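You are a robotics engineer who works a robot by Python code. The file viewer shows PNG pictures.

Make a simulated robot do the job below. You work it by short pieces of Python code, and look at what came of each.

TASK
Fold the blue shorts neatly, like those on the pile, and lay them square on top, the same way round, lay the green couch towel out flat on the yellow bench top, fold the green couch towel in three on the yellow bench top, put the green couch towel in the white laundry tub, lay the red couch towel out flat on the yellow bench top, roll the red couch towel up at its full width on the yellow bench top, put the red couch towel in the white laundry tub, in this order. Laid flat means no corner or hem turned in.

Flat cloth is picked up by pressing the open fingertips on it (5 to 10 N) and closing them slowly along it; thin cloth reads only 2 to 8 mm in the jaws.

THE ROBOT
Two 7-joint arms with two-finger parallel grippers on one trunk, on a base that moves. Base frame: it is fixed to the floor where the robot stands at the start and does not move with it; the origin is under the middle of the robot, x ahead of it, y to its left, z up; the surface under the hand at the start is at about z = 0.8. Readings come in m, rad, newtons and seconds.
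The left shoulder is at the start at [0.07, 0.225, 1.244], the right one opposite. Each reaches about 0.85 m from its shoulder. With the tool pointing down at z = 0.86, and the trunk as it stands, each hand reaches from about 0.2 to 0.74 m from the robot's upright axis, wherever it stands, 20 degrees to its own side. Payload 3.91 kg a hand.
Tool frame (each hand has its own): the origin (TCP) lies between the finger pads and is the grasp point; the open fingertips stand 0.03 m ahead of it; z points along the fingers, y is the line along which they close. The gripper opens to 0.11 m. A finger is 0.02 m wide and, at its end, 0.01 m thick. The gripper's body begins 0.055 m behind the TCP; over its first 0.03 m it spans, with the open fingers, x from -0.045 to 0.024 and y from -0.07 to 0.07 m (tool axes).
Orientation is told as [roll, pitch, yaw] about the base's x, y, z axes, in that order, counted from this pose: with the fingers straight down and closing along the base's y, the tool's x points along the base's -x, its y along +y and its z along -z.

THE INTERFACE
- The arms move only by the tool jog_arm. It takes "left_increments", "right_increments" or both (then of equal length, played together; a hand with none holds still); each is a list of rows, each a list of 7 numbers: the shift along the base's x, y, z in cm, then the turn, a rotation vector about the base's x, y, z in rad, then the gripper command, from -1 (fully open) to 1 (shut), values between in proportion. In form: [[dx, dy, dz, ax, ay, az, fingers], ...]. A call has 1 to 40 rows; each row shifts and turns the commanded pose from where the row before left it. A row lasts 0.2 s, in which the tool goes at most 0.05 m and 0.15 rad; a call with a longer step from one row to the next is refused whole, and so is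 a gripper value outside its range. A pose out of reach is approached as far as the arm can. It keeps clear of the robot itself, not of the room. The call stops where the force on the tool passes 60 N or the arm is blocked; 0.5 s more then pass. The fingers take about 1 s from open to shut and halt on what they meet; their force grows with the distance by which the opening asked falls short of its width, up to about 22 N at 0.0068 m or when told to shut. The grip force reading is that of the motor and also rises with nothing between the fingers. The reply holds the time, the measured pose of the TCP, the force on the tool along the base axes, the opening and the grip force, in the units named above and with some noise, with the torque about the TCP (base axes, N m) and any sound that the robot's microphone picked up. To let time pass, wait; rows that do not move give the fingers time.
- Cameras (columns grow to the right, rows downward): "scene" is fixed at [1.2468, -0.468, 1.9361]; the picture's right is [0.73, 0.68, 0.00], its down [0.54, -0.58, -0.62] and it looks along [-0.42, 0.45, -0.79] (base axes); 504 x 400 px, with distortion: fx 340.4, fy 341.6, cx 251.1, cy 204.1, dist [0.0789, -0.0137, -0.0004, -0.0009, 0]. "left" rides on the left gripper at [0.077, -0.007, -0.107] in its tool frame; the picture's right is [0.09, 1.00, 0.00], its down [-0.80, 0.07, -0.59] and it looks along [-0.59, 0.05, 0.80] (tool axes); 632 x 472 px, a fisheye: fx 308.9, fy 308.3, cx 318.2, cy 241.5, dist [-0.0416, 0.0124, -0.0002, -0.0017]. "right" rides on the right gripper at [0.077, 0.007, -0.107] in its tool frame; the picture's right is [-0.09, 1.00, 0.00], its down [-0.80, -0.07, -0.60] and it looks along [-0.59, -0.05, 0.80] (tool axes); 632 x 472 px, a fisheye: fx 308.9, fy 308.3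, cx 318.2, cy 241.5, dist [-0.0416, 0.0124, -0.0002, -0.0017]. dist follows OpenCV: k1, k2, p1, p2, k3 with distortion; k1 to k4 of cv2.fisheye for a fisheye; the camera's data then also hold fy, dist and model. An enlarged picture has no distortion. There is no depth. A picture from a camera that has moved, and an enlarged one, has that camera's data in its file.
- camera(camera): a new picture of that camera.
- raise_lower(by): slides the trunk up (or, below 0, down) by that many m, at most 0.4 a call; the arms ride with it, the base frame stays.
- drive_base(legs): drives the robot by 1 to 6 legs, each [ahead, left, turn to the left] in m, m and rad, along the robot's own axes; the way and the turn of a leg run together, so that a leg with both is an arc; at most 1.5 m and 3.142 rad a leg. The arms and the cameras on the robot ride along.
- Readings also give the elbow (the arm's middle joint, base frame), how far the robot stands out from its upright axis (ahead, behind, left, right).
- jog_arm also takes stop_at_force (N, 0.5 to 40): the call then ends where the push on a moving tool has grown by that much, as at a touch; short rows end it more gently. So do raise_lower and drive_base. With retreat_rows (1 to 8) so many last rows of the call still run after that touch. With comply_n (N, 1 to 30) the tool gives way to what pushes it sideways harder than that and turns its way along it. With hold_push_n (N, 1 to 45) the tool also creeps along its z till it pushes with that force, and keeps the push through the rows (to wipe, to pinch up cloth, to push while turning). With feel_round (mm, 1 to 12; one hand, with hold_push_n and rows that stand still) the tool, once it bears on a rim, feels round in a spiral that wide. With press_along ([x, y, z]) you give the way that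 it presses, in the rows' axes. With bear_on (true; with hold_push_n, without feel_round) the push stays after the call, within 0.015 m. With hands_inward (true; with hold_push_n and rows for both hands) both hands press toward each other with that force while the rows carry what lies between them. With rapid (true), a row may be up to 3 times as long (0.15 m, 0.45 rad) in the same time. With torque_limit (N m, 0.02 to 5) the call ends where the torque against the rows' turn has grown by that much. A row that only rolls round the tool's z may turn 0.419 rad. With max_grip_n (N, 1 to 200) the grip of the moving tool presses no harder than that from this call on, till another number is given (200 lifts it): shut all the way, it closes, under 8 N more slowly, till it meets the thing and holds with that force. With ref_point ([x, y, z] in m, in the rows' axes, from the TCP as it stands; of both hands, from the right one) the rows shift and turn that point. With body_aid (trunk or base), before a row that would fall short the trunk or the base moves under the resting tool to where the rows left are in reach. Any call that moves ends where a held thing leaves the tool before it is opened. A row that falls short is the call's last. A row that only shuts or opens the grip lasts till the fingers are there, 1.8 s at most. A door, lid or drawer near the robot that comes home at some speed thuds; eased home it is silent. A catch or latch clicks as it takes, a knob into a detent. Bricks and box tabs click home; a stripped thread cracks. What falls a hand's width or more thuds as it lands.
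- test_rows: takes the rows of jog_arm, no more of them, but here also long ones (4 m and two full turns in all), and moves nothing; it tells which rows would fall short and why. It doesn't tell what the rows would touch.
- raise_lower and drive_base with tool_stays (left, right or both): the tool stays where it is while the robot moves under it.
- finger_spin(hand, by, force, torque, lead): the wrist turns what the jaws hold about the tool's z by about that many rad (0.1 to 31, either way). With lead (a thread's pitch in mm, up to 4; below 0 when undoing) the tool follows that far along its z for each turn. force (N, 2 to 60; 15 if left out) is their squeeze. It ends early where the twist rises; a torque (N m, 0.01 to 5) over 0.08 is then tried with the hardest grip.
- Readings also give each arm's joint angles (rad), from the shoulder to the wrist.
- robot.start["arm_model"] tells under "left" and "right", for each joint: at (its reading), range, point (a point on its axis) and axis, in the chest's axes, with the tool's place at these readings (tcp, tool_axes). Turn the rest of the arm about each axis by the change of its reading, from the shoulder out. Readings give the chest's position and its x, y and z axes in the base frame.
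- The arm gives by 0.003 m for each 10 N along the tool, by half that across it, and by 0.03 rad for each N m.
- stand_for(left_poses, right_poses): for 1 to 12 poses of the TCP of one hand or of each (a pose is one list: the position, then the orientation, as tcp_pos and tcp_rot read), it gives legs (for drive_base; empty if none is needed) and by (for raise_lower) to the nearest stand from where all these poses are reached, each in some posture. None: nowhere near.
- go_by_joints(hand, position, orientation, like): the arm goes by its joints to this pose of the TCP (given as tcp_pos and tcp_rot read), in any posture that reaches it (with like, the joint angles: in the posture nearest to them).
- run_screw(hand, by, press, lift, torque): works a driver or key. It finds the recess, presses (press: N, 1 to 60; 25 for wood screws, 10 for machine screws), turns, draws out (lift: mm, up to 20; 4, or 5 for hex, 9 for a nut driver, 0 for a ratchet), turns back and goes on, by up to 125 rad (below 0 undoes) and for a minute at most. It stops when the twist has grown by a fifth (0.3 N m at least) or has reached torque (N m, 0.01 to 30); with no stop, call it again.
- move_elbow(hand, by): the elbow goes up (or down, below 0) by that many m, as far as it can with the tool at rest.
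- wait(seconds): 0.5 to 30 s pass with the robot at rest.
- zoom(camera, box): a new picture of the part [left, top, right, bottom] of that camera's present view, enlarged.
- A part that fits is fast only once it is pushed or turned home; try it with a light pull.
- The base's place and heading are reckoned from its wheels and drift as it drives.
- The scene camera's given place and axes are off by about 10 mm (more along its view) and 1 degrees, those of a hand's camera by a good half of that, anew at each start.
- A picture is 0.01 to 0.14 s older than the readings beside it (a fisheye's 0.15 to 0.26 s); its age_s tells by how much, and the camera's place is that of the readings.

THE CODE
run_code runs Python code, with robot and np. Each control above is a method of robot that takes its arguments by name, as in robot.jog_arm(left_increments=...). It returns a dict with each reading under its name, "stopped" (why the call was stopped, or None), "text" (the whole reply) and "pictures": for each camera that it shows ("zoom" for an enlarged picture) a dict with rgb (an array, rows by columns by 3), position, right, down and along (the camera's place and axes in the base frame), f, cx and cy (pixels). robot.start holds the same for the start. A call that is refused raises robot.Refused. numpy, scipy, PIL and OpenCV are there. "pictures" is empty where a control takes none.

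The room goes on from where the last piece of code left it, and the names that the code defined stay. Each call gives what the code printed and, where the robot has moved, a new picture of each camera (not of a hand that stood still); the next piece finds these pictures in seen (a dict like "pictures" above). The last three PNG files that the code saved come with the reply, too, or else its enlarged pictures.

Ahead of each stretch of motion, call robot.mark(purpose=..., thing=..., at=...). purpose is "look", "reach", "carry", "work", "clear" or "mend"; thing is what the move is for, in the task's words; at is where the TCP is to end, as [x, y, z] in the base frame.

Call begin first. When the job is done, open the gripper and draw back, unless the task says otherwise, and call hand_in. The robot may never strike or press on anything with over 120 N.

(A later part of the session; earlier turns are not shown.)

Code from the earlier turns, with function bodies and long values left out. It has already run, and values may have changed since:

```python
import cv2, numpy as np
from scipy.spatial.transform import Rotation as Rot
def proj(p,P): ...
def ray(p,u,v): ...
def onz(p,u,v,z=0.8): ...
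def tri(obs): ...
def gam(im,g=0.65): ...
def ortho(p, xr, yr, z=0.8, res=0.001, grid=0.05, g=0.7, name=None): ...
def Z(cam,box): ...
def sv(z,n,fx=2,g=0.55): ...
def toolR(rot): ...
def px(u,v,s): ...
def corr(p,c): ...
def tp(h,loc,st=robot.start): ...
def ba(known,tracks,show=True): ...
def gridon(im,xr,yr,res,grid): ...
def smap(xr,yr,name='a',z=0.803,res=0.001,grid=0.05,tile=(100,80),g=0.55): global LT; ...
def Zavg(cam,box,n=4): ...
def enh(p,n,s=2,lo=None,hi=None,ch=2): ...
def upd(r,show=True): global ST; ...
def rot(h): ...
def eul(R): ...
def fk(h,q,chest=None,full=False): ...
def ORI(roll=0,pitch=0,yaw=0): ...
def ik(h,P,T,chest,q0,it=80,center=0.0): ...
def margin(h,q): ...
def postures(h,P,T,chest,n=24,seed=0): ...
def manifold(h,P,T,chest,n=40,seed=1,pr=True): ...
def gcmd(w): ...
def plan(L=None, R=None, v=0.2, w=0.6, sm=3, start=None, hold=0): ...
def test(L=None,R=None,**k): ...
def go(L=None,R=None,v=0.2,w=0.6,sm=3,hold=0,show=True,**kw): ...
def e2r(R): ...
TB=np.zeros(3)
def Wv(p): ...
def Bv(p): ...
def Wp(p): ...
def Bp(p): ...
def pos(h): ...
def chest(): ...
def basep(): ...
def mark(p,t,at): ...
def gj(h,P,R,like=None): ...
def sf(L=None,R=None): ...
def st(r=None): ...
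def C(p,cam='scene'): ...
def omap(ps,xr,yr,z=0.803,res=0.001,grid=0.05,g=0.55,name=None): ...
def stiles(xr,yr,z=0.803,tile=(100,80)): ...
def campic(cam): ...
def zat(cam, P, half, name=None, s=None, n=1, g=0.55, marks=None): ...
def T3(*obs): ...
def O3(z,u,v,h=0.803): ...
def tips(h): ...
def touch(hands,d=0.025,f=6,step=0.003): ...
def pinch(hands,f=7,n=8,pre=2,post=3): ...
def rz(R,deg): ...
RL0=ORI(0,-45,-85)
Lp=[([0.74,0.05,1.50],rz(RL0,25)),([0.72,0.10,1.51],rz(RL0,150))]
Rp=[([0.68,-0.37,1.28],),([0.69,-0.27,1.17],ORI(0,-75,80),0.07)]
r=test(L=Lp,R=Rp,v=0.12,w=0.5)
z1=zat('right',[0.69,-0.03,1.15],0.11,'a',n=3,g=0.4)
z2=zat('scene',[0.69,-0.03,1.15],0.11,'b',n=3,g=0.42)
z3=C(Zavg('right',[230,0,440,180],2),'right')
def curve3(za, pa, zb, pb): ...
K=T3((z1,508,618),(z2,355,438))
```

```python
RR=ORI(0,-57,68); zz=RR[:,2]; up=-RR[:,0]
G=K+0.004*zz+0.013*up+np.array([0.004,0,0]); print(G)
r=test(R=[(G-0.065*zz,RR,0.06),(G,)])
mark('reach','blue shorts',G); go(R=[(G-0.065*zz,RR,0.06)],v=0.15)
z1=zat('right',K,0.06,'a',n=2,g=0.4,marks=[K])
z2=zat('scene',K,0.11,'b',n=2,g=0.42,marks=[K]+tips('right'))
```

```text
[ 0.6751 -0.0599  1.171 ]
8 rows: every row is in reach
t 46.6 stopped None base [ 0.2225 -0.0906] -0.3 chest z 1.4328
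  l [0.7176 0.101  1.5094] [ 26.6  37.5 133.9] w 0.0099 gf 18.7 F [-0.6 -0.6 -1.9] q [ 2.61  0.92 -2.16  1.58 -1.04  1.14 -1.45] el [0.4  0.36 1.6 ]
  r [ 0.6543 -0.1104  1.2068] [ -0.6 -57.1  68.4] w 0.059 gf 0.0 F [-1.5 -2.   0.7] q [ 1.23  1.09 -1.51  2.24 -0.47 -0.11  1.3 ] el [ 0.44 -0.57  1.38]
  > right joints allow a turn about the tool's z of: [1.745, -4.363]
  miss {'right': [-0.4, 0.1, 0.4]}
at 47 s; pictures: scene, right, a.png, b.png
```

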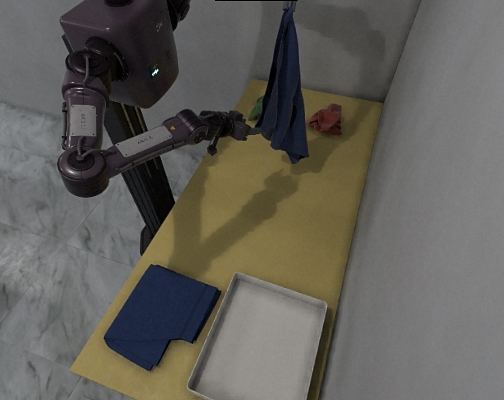

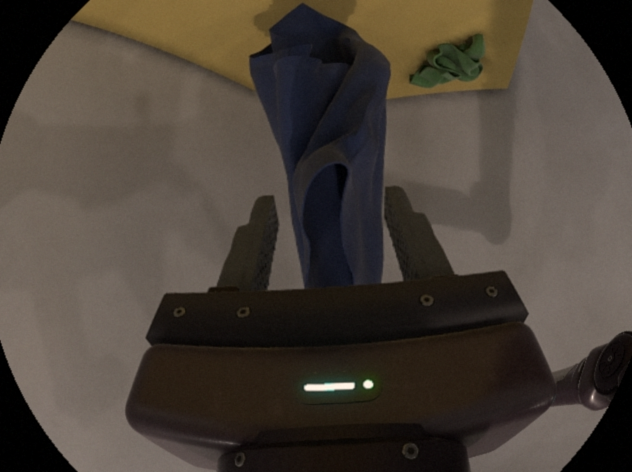

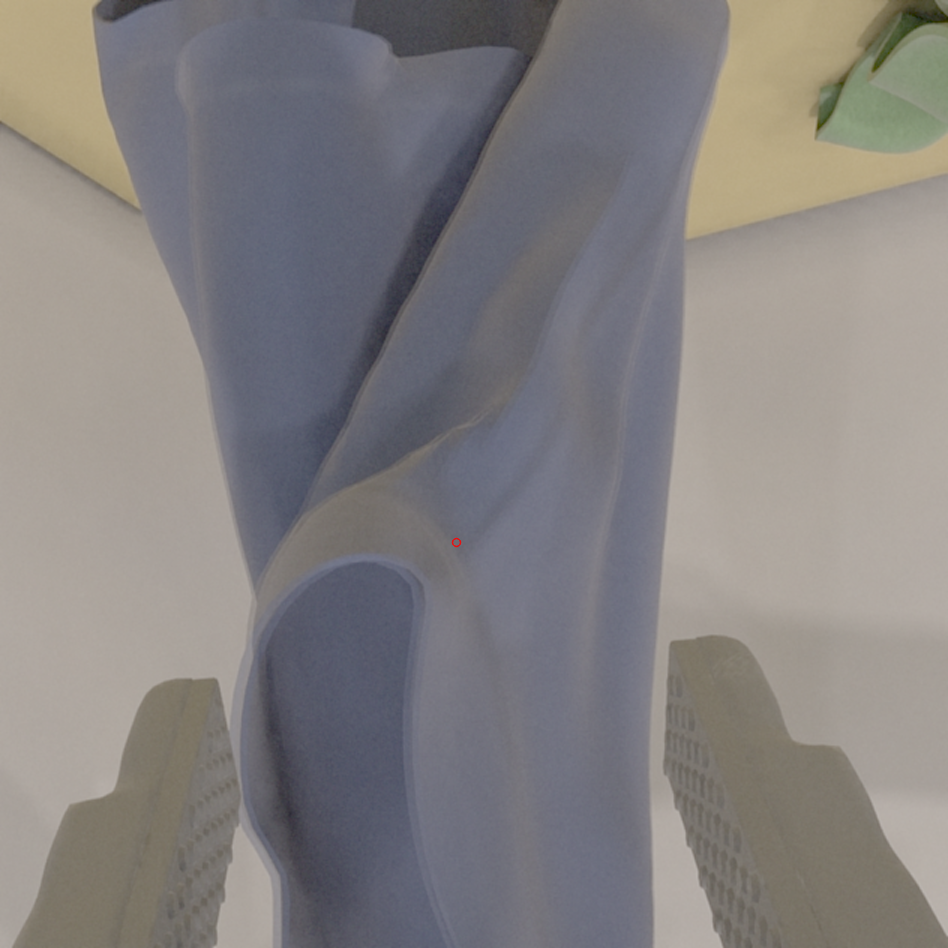

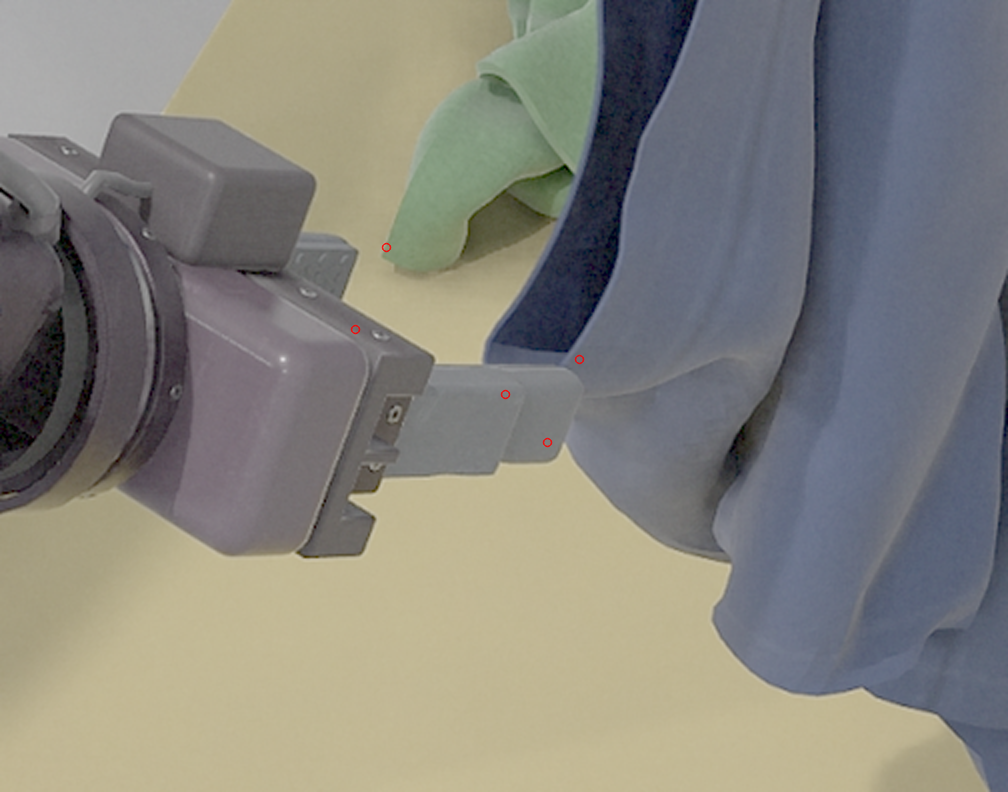

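```python
def fixdrift(d):  # d = true - reckoned (bench axes)
    global TB
    TB=TB-Wv([d[0],d[1],0])
tp_=tips('right'); print(np.array(tp_))
i=np.argmin([np.linalg.norm((proj(z2,t)+.5)*2-.5-[386,247]) for t in tp_])
d=O3(z2,357,252,tp_[i][2])-tp_[i]; print(d); fixdrift(d)
z1['position']=z1['position']+d; z3['position']=z3['position']+d
K=T3((z1,400,563),(z2,493,385),(z3,597,869))
print((K-pos('right'))@rot('right'))
for uv in [(365,558),(262,640),(420,600),(245,760),(412,760),(470,425),(390,470)]:
    dd=ray(z1,*px(*uv,z1['s'])); dep=(K-z1['position'])@rot('right')[:,2]
    X=z1['position']+dd*dep/(dd@rot('right')[:,2]); print(uv,(X-pos('right'))@rot('right'))
```

```text
[[ 0.6932 -0.0932  1.1991]
 [ 0.6385 -0.0709  1.1987]
 [ 0.6892 -0.1033  1.1823]
 [ 0.6345 -0.081   1.1819]]
[-0.0056 -0.0037  0.    ]
[ 0.6653 -0.0737  1.1646] miss mm [4.7 2.6 4.4]
[ 0.0117 -0.      0.0596]
(365, 558) [ 0.0132 -0.0098  0.0596]
(262, 640) [ 0.0015 -0.0272  0.0596]
(420, 600) [ 0.0057 -0.0023  0.0596]
(245, 760) [-0.0198 -0.0335  0.0596]
(412, 760) [-0.0225 -0.006   0.0596]
(470, 425) [0.0311 0.0069 0.0596]
(390, 470) [ 0.0259 -0.0048  0.0596]
at 47 s; pictures: none, as the robot has not moved
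```

```python
Rr=rot('right'); p0=pos('right')
G=p0+Rr@np.array([0.002,-0.013,0.063])
mark('reach','blue shorts',G)
go(R=[(p0+Rr@np.array([0.002,-0.014,0.018]),None,0.066),(G,)],v=0.07,show=False)
go(R=[(None,None,0.0)],sm=1,hold=4)
z1=zat('right',pos('right'),0.06,'a',n=1,g=0.4)
z2=zat('scene',pos('right'),0.11,'b',n=1,g=0.42)
```

```text
t 56.9 stopped None base [ 0.2168 -0.0943] -0.3 chest z 1.4332
  l [0.7122 0.0979 1.5091] [ 26.6  37.5 133.9] w 0.0099 gf 19.1 F [-0.5 -0.7 -2.1] q [ 2.61  0.92 -2.16  1.58 -1.04  1.14 -1.45] el [0.39 0.36 1.6 ]
  r [ 0.6802 -0.0708  1.1708] [ -0.4 -57.   68.3] w 0.0042 gf 4.8 F [-2.4 -1.6  0.4] q [ 1.2   0.88 -1.56  2.05 -0.41 -0.15  1.26] el [ 0.48 -0.54  1.36]
  > left_mean force: [-0.15, -0.77, -2.19]
  > right_mean force: [-1.64, -2.04, 0.35]
  > right joints allow a turn about the tool's z of: [1.92, -4.538]
  miss {'right': [-0.1, 0.5, 0.3]}
at 57 s; pictures: scene, right, a.png, b.png
```

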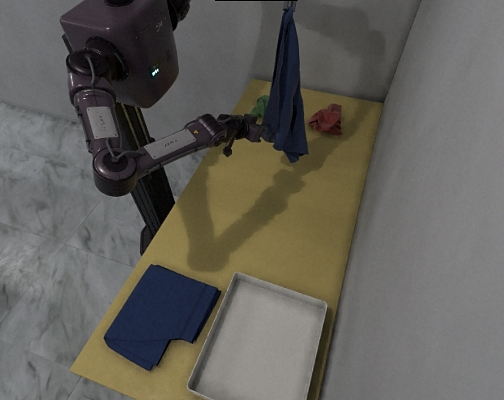

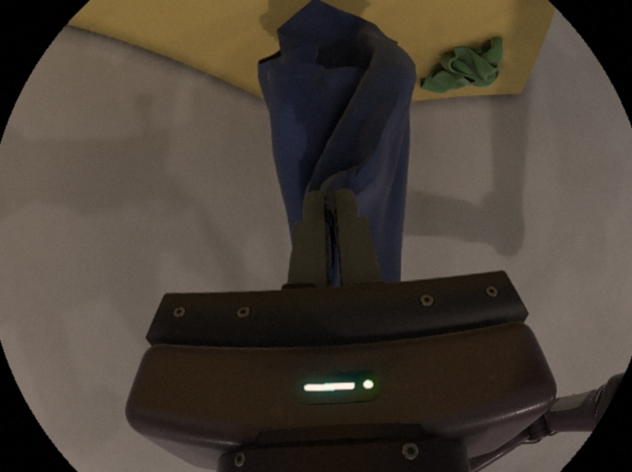

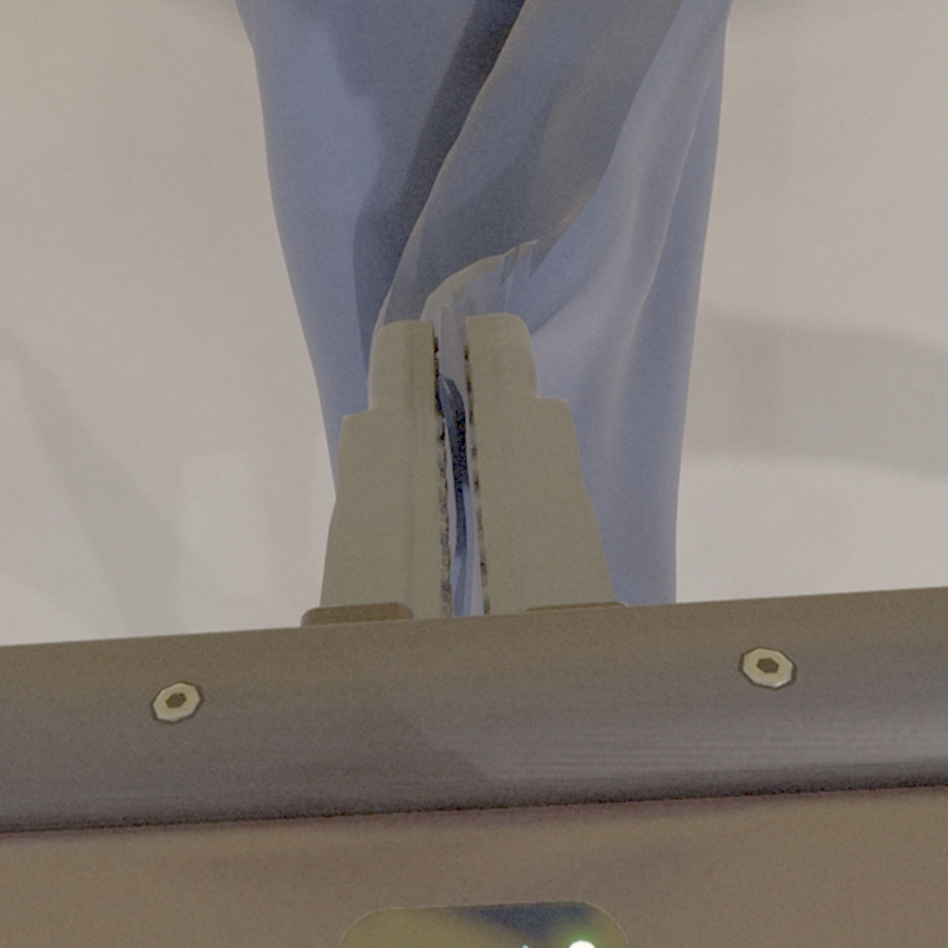

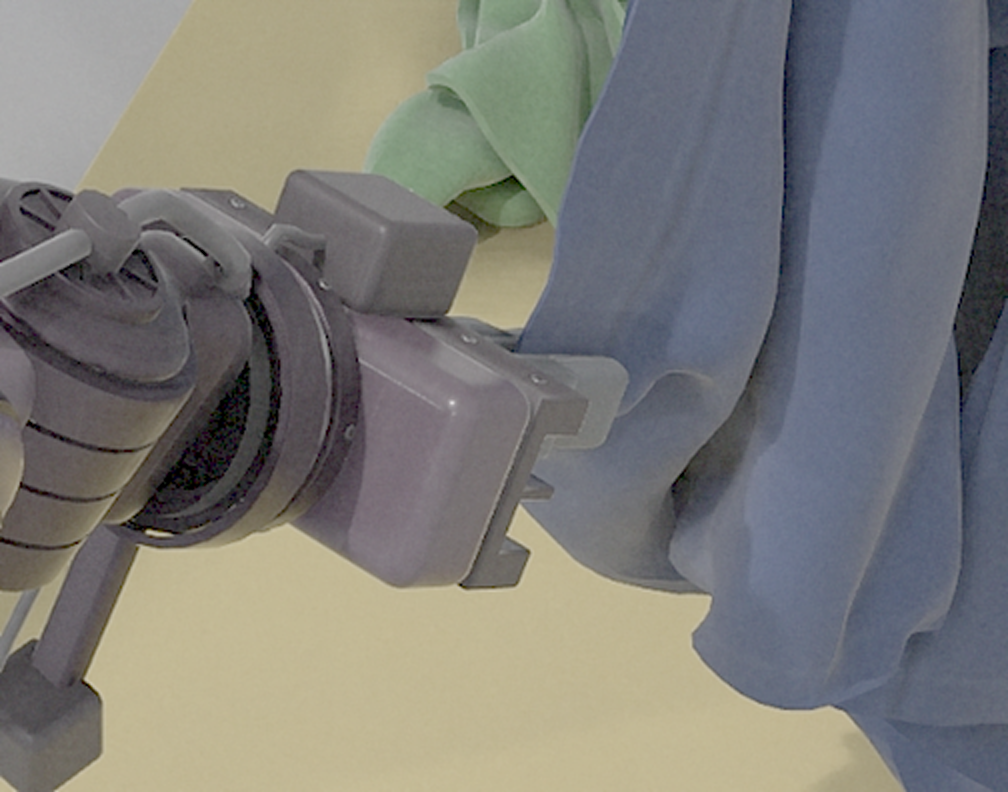

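```python
def TIP(p,R): return np.array(p,float)-0.03*R[:,2]
def tip(h): return pos(h)+0.03*rot(h)[:,2]
c=-0.07
RLa=ORI(0,-15,-90); RRa=ORI(0,-10,90)
RLm=rz(ORI(0,-35,-88),60); RRm=ORI(0,-38,80)
Lp=[(TIP([0.71,0.095,1.42],RLm),RLm),(TIP([0.70,c+0.168,1.33],RLa),RLa)]
Rp=[(TIP([0.695,-0.165,1.22],RRm),RRm),(TIP([0.70,c-0.168,1.33],RRa),RRa)]
r=test(L=Lp,R=Rp,v=0.12,w=0.55)
def ok(r): return 'short' not in r['text']
upd(robot.camera(camera='scene'))
```

```text
26 rows: every row is in reach
t 56.9 stopped None base [ 0.2168 -0.0943] -0.3 chest z 1.4332
  l [0.7122 0.0979 1.5091] [ 26.6  37.5 133.9] w 0.0099 gf 19.1 F [-0.5 -0.7 -2.1] q [ 2.61  0.92 -2.16  1.58 -1.04  1.14 -1.45] el [0.39 0.36 1.6 ]
  r [ 0.6802 -0.0708  1.1708] [ -0.4 -57.   68.3] w 0.0042 gf 4.8 F [-2.4 -1.6  0.4] q [ 1.2   0.88 -1.56  2.05 -0.41 -0.15  1.26] el [ 0.48 -0.54  1.36]
  > taken
at 57 s; pictures: scene
```

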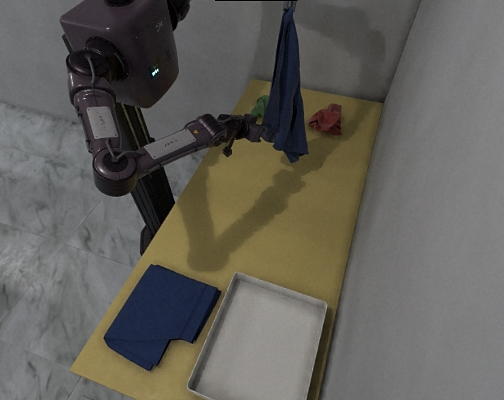

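```python
mark('work','blue shorts',Lp[-1][0])
rows,end=plan(L=Lp,R=Rp,v=0.12,w=0.55,hold=2)
for k in rows: rows[k]=[[0,0,0,0,0,0,1.0]]*2+rows[k]
upd(robot.jog_arm(**rows))
z2=zat('scene',[0.7,c,1.08],0.42,'b',g=0.45)
```

```text
t 63.0 stopped None base [ 0.2168 -0.0943] -0.3 chest z 1.4339
  l [0.7001 0.1059 1.3588] [ -0.2 -14.8 -90.1] w 0.0104 gf 20.2 F [-0.2  0.1 -0.6] q [ 2.45  0.78 -2.17  1.76 -1.29  0.75  0.96] el [0.44 0.33 1.6 ]
  r [ 0.7007 -0.2433  1.3588] [  0.3 -10.2  90.2] w 0.0042 gf 4.9 F [ 0.  -0.2 -0.8] q [ 2.34  0.65 -2.01  1.73 -1.36  0.69  1.06] el [ 0.47 -0.49  1.6 ]
  > left_mean force: [-0.16, 0.22, -0.31]
  > right_mean force: [0.06, 0.49, -1.02]
  > left joints allow a turn about the tool's z of: [4.014, -2.094]
  > right joints allow a turn about the tool's z of: [1.92, -4.189]
at 63 s; pictures: scene, right, left, b.png
```

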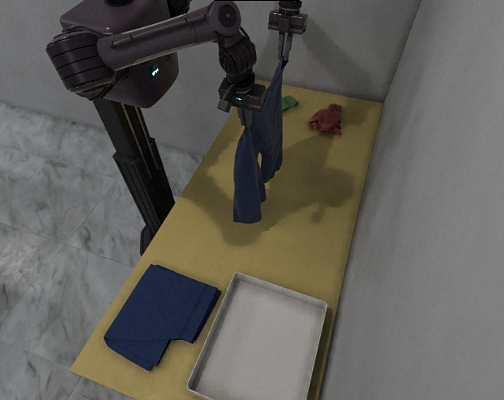

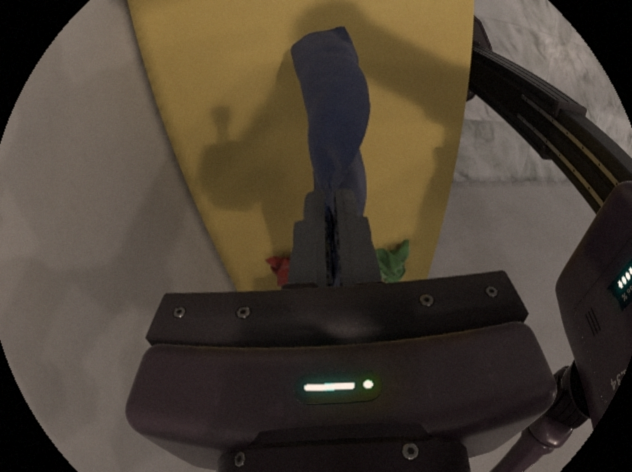

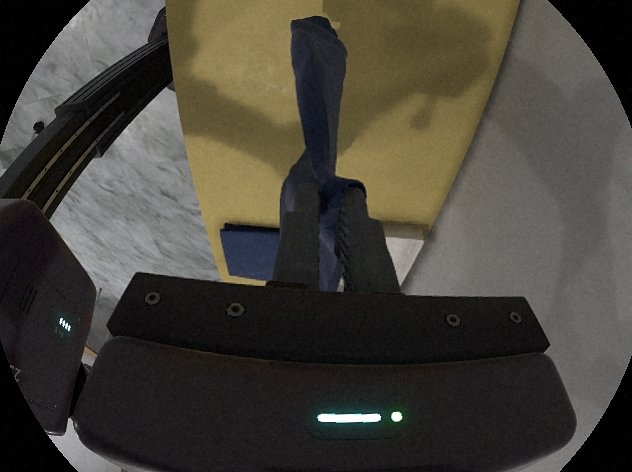

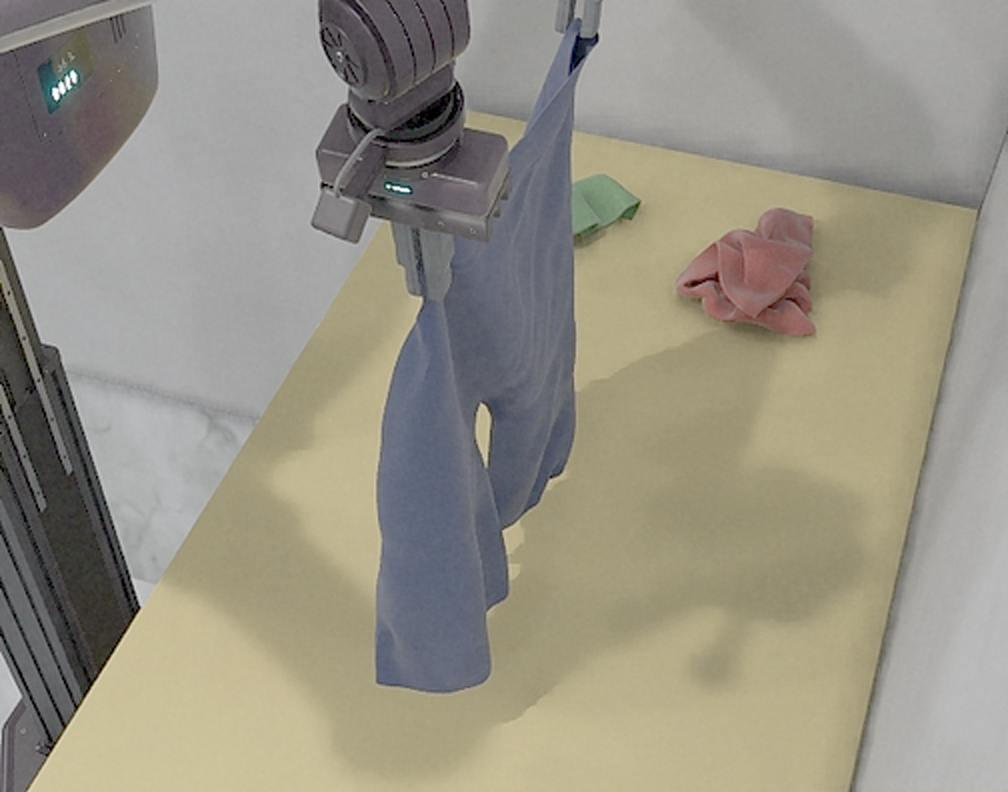

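```python
z1=zat('scene',[0.7,0.02,1.25],0.16,'a',g=0.42,n=2,marks=tips('left'))
z2=zat('scene',[0.7,-0.15,0.95],0.24,'b',g=0.42,n=2)
z3=C(Zavg('left',[230,0,430,260],2),'left'); z3['s']=1.5; sv(z3,'c',1.5,0.4)
```

```text
at 67 s; pictures: a.png, b.png, c.png
```

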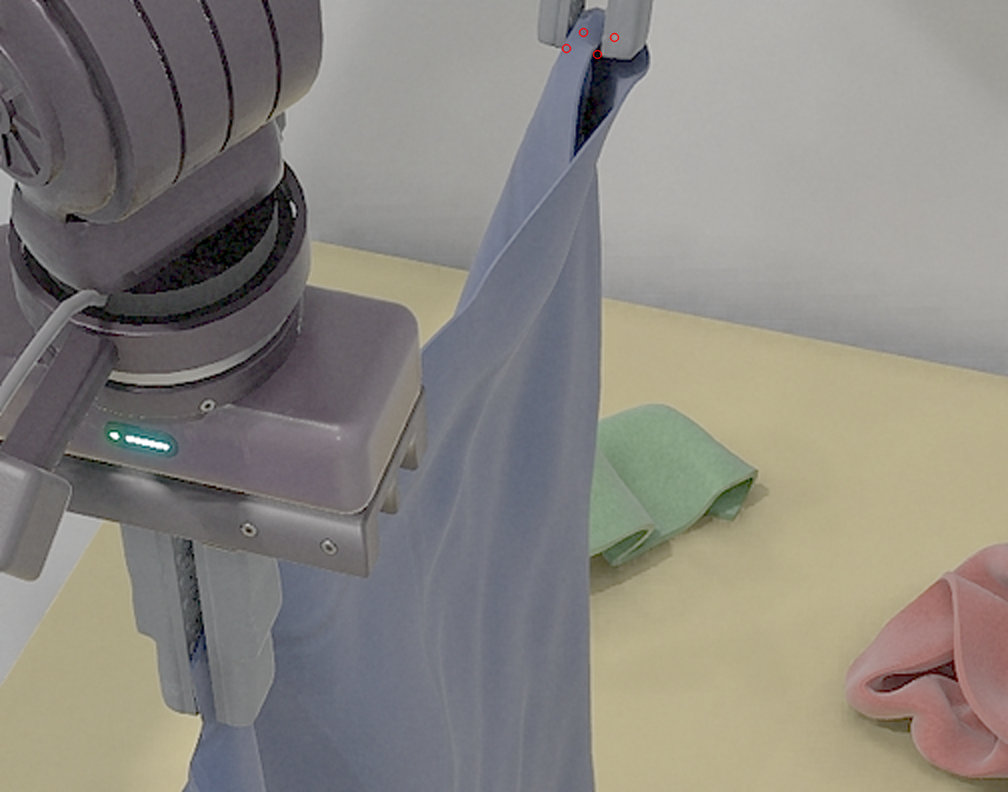

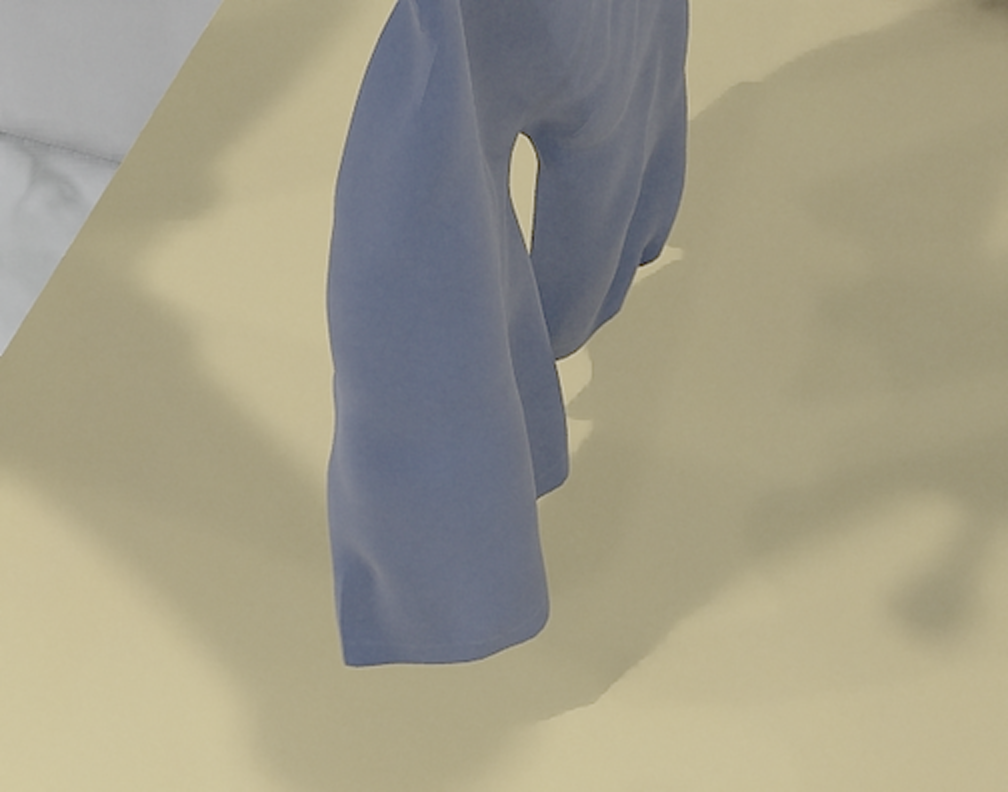

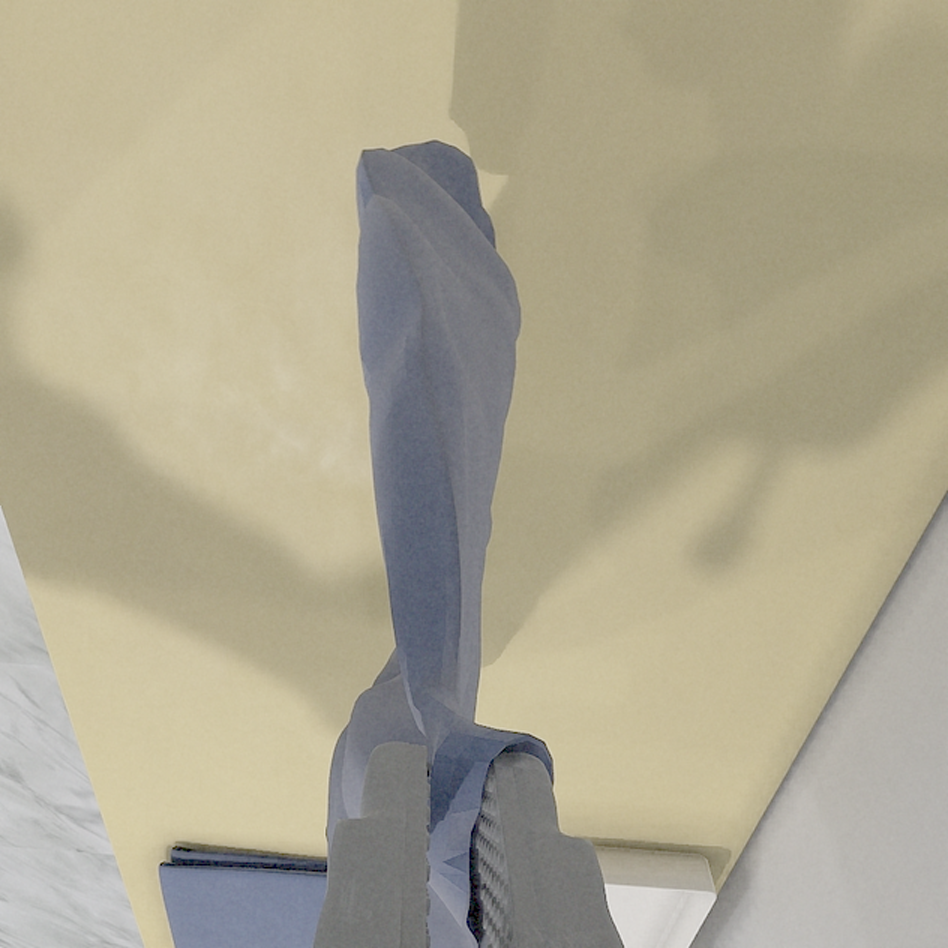

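```python
def TL(R,deg): return Rot.from_euler('y',-deg,degrees=True).as_matrix()@R
def pair(pts,c,hw,RLb,RRb):
    Lp=[];Rp=[]
    for u,z,t in pts:
        a=TL(RLb,t);b=TL(RRb,t)
        Lp.append((TIP([u,c+hw,z],a),a)); Rp.append((TIP([u,c-hw,z],b),b))
    return Lp,Rp
RLb=ORI(0,-10,-90);RRb=ORI(0,-10,90)
Lp,Rp=pair([(0.97,1.33,50),(0.97,1.275,50),(0.85,1.19,48),(0.62,0.98,40),(0.43,0.825,32)],c,0.176,RLb,RRb)
r=test(L=Lp,R=Rp,v=0.15)
for l in Lp: print(l[0]); manifold('left',l[0],l[1],chest(),n=14)
```

```text
36 rows: every row is in reach
[0.9474 0.1112 1.349 ]
   [ 1.04 -0.37  0.33  1.34  1.07 -1.3  -2.9 ] m 0.03 el [0.54 0.03 1.31]
   [ 1.37  0.68 -0.95  1.33 -1.09 -0.5   0.21] m 0.37 el [0.53 0.31 1.4 ]
   [ 1.59  0.75 -1.32  1.36 -0.98 -0.33  0.37] m 0.49 el [0.52 0.32 1.45]
   [ 1.78  0.76 -1.63  1.39 -0.87 -0.21  0.5 ] m 0.6 el [0.52 0.32 1.48]
   [ 1.99  0.72 -1.95  1.41 -0.73 -0.09  0.65] m 0.61 el [0.51 0.31 1.52]
   [ 2.31 -0.37  2.55  1.42  0.7  -0.07  2.02] m 0.02 el [0.51 0.03 1.61]
[0.9474 0.1112 1.294 ]
   [ 1.33  0.74 -1.1   1.38 -0.93 -0.45  0.22] m 0.54 el [0.52 0.32 1.39]
   [ 1.69  0.78 -1.66  1.41 -0.75 -0.25  0.48] m 0.71 el [0.52 0.33 1.46]
   [ 2.07  0.65 -2.28  1.45 -0.48 -0.08  0.8 ] m 0.28 el [0.51 0.3  1.54]
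   [-1.    2.55  0.73  1.46 -0.41 -0.05  0.89] m 0.02 el [0.51 0.29 1.56]
   [ 2.2  -0.38  2.55  1.43  0.66 -0.17  2.01] m 0.02 el [0.53 0.03 1.59]
[0.828  0.1112 1.2098]
   [ 0.68  0.87 -0.6   1.86 -0.96 -0.71  0.16] m 0.51 el [0.43 0.35 1.29]
   [ 1.18  1.05 -1.25  1.89 -0.77 -0.55  0.4 ] m 0.63 el [0.44 0.38 1.38]
   [ 1.55  1.06 -1.71  1.9  -0.65 -0.48  0.54] m 0.62 el [0.45 0.38 1.43]
   [ 2.18  0.8  -2.55  1.92 -0.34 -0.36  0.86] m 0.02 el [0.48 0.34 1.55]
   [-0.82  2.55  0.35  1.93 -0.17 -0.32  1.03] m 0.02 el [0.49 0.29 1.59]
[0.601  0.1112 1.0026]
   [-0.64  0.37 -0.02  2.17 -0.31 -0.73 -0.98] m 0.35 el [0.14 0.24 1.2 ]
   [-0.42  1.   -0.46  2.17 -0.01 -0.69 -0.5 ] m 0.34 el [0.24 0.38 1.27]
   [ 2.95  1.99  2.39  2.17  0.08 -0.69 -0.36] m 0.02 el [0.28 0.4  1.3 ]
   [ 0.42  1.27 -1.44  2.17  0.19 -0.7  -0.18] m 0.34 el [0.34 0.41 1.34]
   [ 1.07  1.23 -2.15  2.17  0.28 -0.72 -0.03] m 0.35 el [0.39 0.41 1.37]
   [ 1.35  1.14 -2.48  2.17  0.34 -0.74  0.07] m 0.09 el [0.42 0.4  1.39]
[0.4143 0.1112 0.8501]
   [ 0.68  0.83 -2.54  1.8   0.95 -0.71 -0.12] m 0.03 el [0.41 0.34 1.26]
   [ 2.36  2.38  2.55  1.86  0.32 -0.32 -0.88] m 0.02 el [0.14 0.33 1.26]
   [-0.1   1.03 -1.51  1.83  0.67 -0.47 -0.5 ] m 0.68 el [0.27 0.38 1.26]
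   [ 2.95  2.12  1.75  1.84  0.64 -0.45 -0.54] m 0.02 el [0.26 0.37 1.26]
at 69 s; pictures: scene
```

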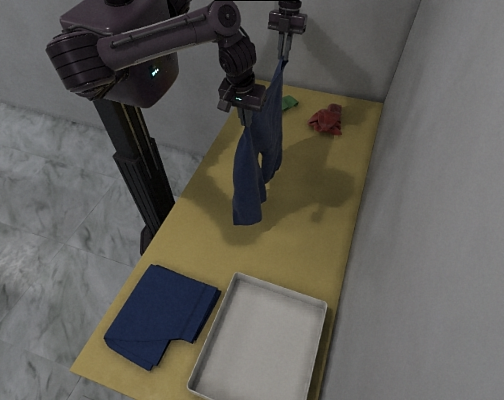

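```python
mark('carry','blue shorts',Lp[-1][0])
go(L=Lp[:3],R=Rp[:3],v=[0.14,0.10,0.14])
z2=zat('scene',[0.88,c,0.97],0.38,'b',g=0.45)
```

```text
t 73.5 stopped None base [ 0.2168 -0.0943] -0.3 chest z 1.433
  l [0.8269 0.1103 1.2097] [ 48.5  -6.9 -97.7] w 0.0107 gf 21.0 F [ 1.1 -3.5 -0.9] q [ 1.92  0.99 -2.15  1.93 -0.52 -0.42  0.68] el [0.46 0.37 1.48]
  r [ 0.8271 -0.2512  1.2094] [-48.7  -6.8  97.4] w 0.0042 gf 4.1 F [-1.3  1.3  0.4] q [ 1.94  0.84 -2.17  1.92 -0.55 -0.48  0.84] el [ 0.49 -0.53  1.5 ]
  > left joints allow a turn about the tool's z of: [3.84, -2.443]
  > right joints allow a turn about the tool's z of: [2.443, -4.014]
  miss {'left': [-1.1, -0.9, -0.1], 'right': [-0.9, 0.0, -0.4]}
at 74 s; pictures: scene, right, left, b.png
```

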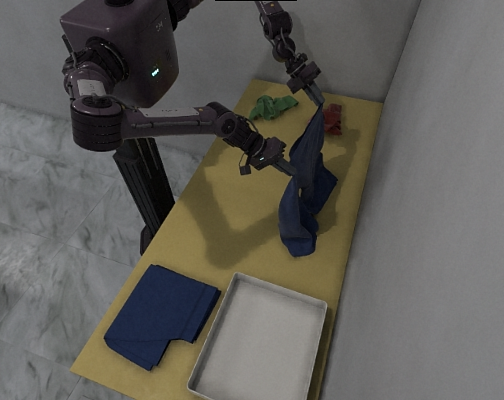

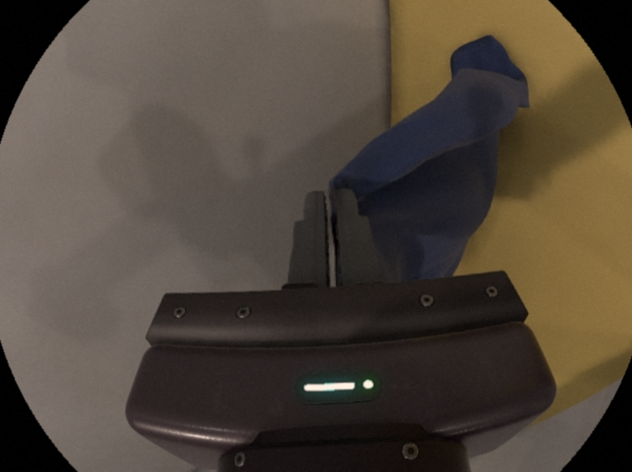

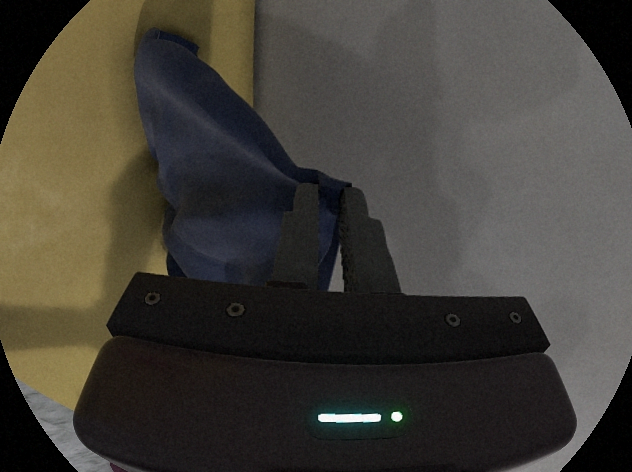

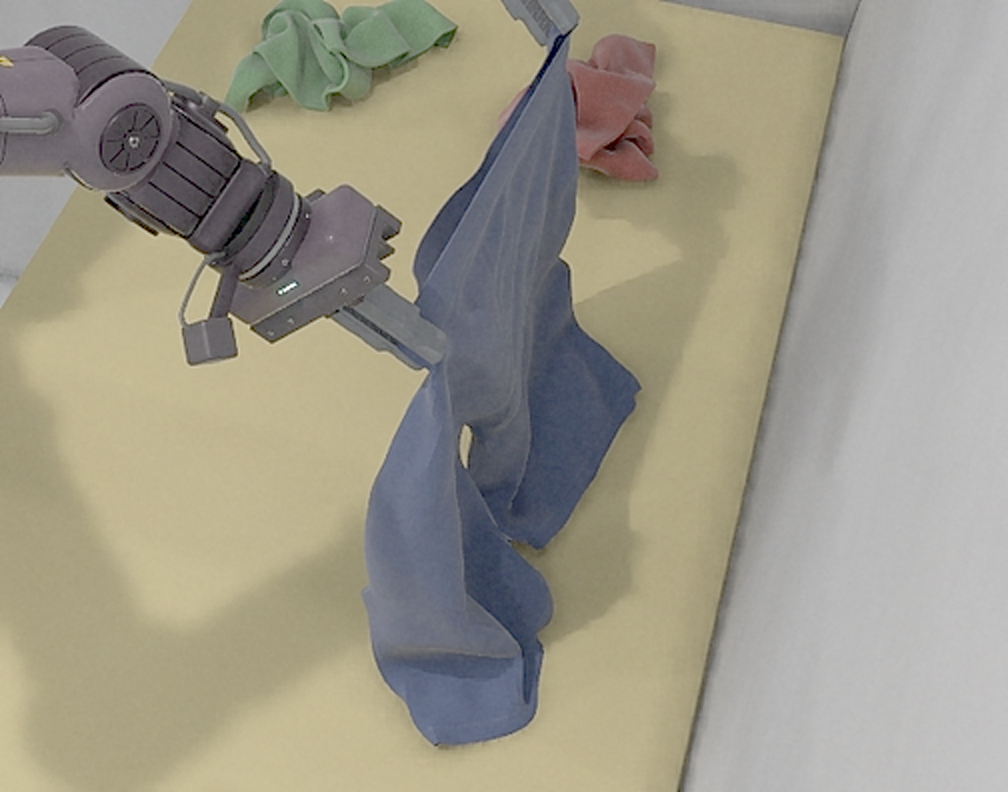

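```python
z1=zat('right',pos('right'),0.05,'a',g=0.4,n=2)
z2=zat('scene',pos('right'),0.09,'b',g=0.42,n=2)
```

```text
at 74 s; pictures: a.png, b.png
```

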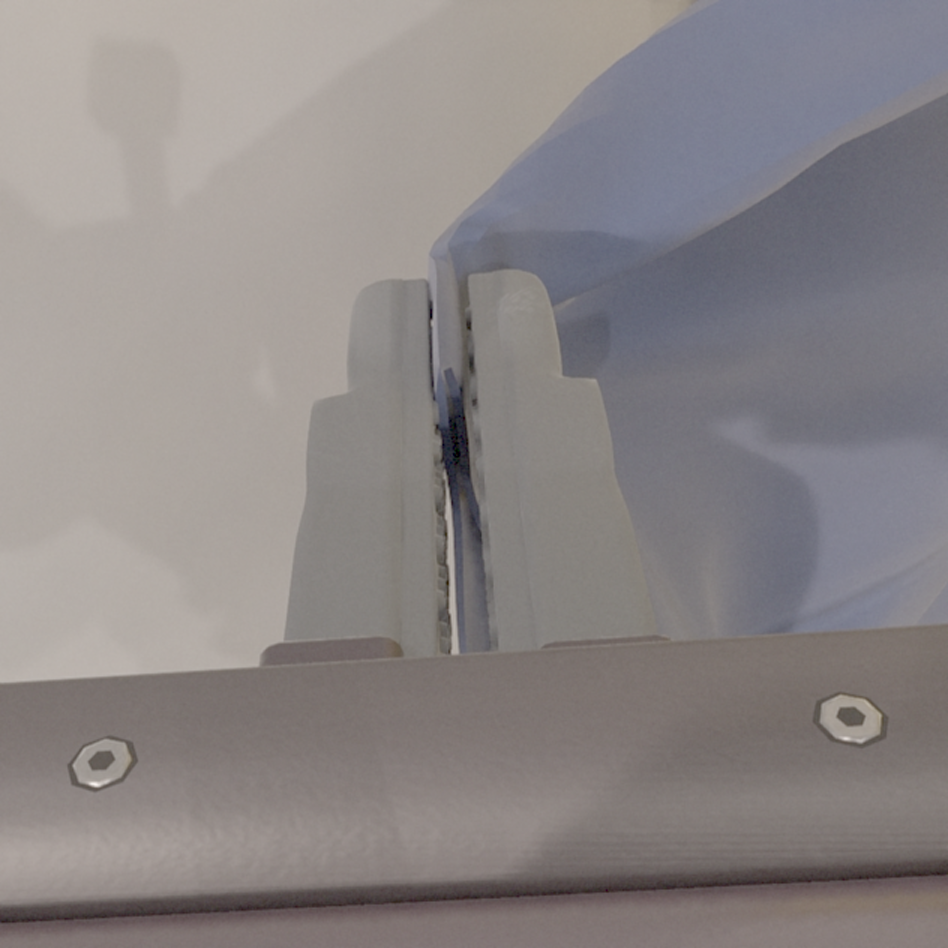

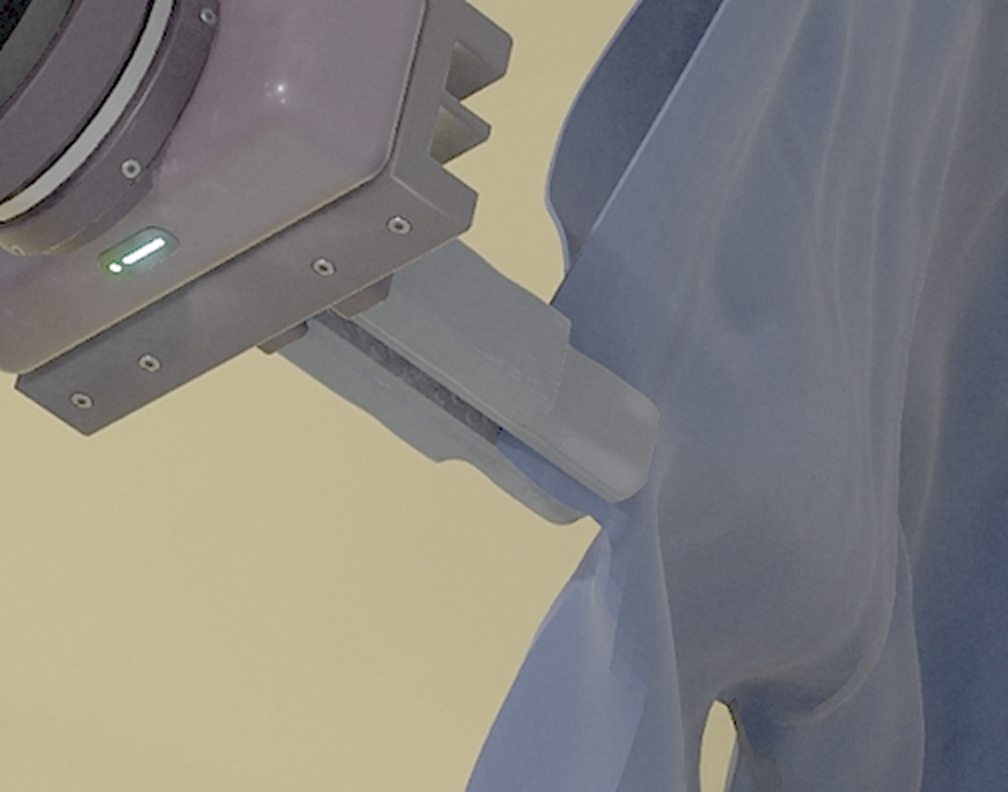

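```python
Lp,Rp=pair([(0.66,1.02,42),(0.50,0.87,34),(0.44,0.83,32)],c,0.175,RLb,RRb)
go(L=Lp,R=Rp,v=0.16)
smap((0.33,1.05),(-0.48,0.36),'a',res=0.0008,tile=(130,103),g=0.45);
```

```text
t 78.7 stopped None base [ 0.2168 -0.0943] -0.3 chest z 1.4334
  l [0.4251 0.1102 0.8562] [ 32.4  -8.4 -95.1] w 0.0107 gf 20.6 F [ 1.7 -2.1 -0.2] q [ 0.42  0.99 -2.13  1.85  0.81 -0.61 -0.3 ] el [0.35 0.37 1.27]
  r [ 0.4247 -0.2503  0.8551] [-32.3  -8.2  95.3] w 0.0042 gf 4.8 F [-0.9  0.5  0.8] q [ 0.44  0.85 -2.16  1.83  0.86 -0.73 -0.32] el [ 0.37 -0.53  1.24]
  > left joints allow a turn about the tool's z of: [2.793, -3.491]
  > right joints allow a turn about the tool's z of: [3.665, -2.793]
  miss {'left': [0.7, -0.0, 1.1], 'right': [0.4, -0.1, 0.0]}
at 79 s; pictures: scene, right, left, a.png
```

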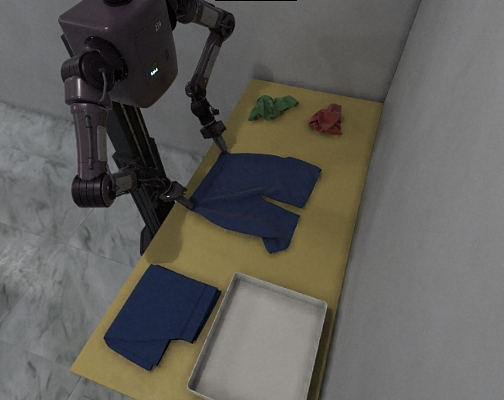

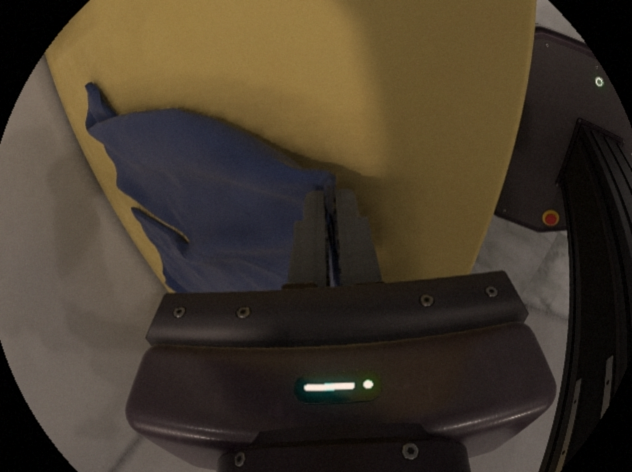

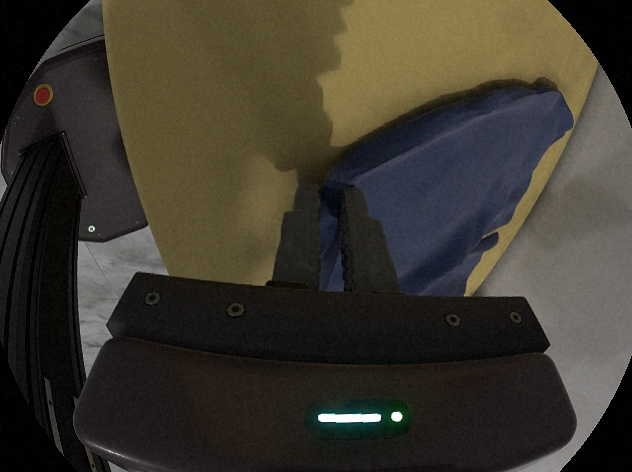

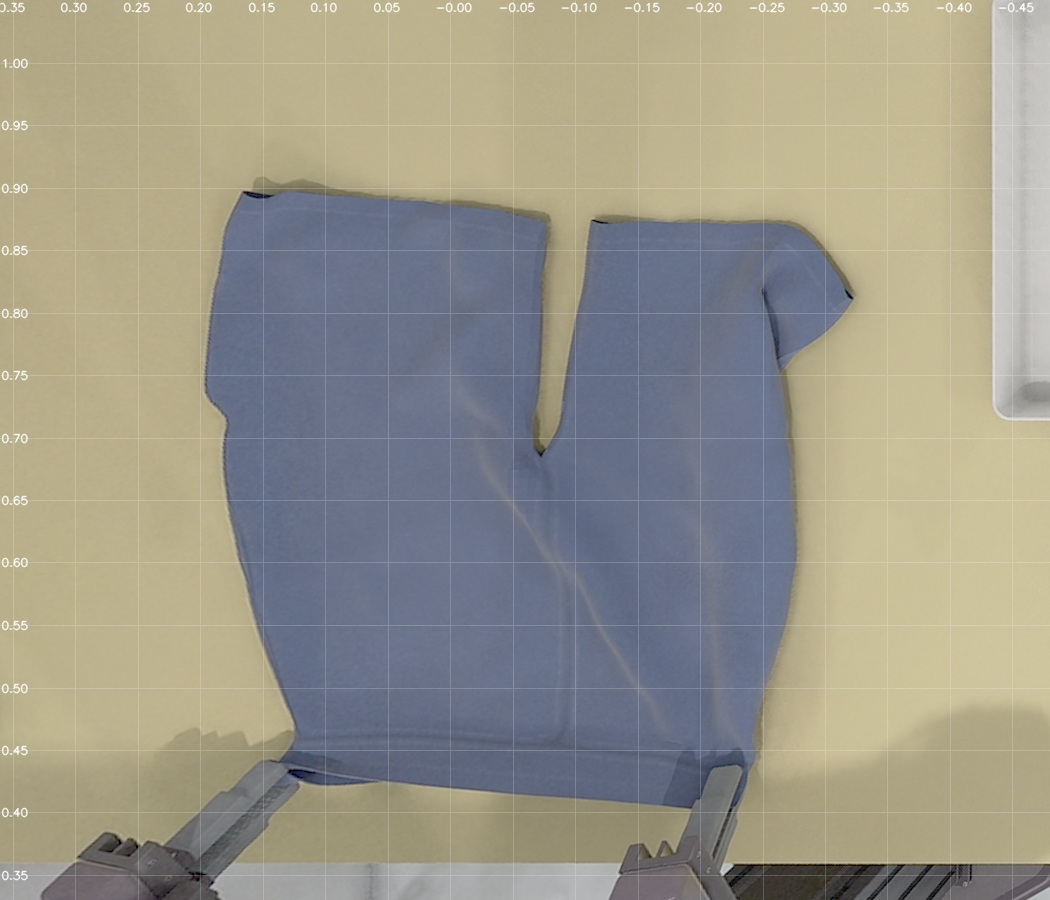

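```python
a=TL(RLb,32);b=TL(RRb,32)
tl=np.array([0.415,c+0.177,0.82]); tr=np.array([0.437,c-0.175,0.82])
go(L=[(TIP(tl,a),a)],R=[(TIP(tr,b),b)],v=0.08,show=False)
mark('clear','blue shorts',[0.39,0.11,0.90])
go(L=[(None,None,0.028),(TIP(tl+[-0.035,0,0.018],a),),(TIP(tl+[-0.03,0.01,0.09],a),)],R=[(None,None,0.024),(TIP(tr+[-0.04,0,0.018],b),),(TIP(tr+[-0.04,-0.01,0.09],b),)],v=[0.1,0.06,0.12])
smap((0.33,1.0),(-0.44,0.30),'a',res=0.0007,tile=(110,87),g=0.45);
```

```text
t 83.2 stopped None base [ 0.2168 -0.0943] -0.3 chest z 1.4331
  l [0.3709 0.1227 0.9337] [ 32.3  -8.6 -95.2] w 0.0278 gf 0.1 F [ 1.  -1.3 -1. ] q [ 0.29  1.18 -2.15  2.14  1.03 -0.54 -0.59] el [0.31 0.4  1.31]
  r [ 0.382  -0.2597  0.9351] [-32.   -8.6  95.3] w 0.0226 gf 0.0 F [-2.2  0.4  1.3] q [ 0.28  1.03 -2.12  2.14  1.1  -0.68 -0.68] el [ 0.32 -0.57  1.27]
  > left joints allow a turn about the tool's z of: [2.443, -3.665]
  > right joints allow a turn about the tool's z of: [3.84, -2.443]
  miss {'left': [1.6, 0.5, -1.4], 'right': [0.7, 0.5, 0.0]}
at 83 s; pictures: scene, right, left, a.png
```

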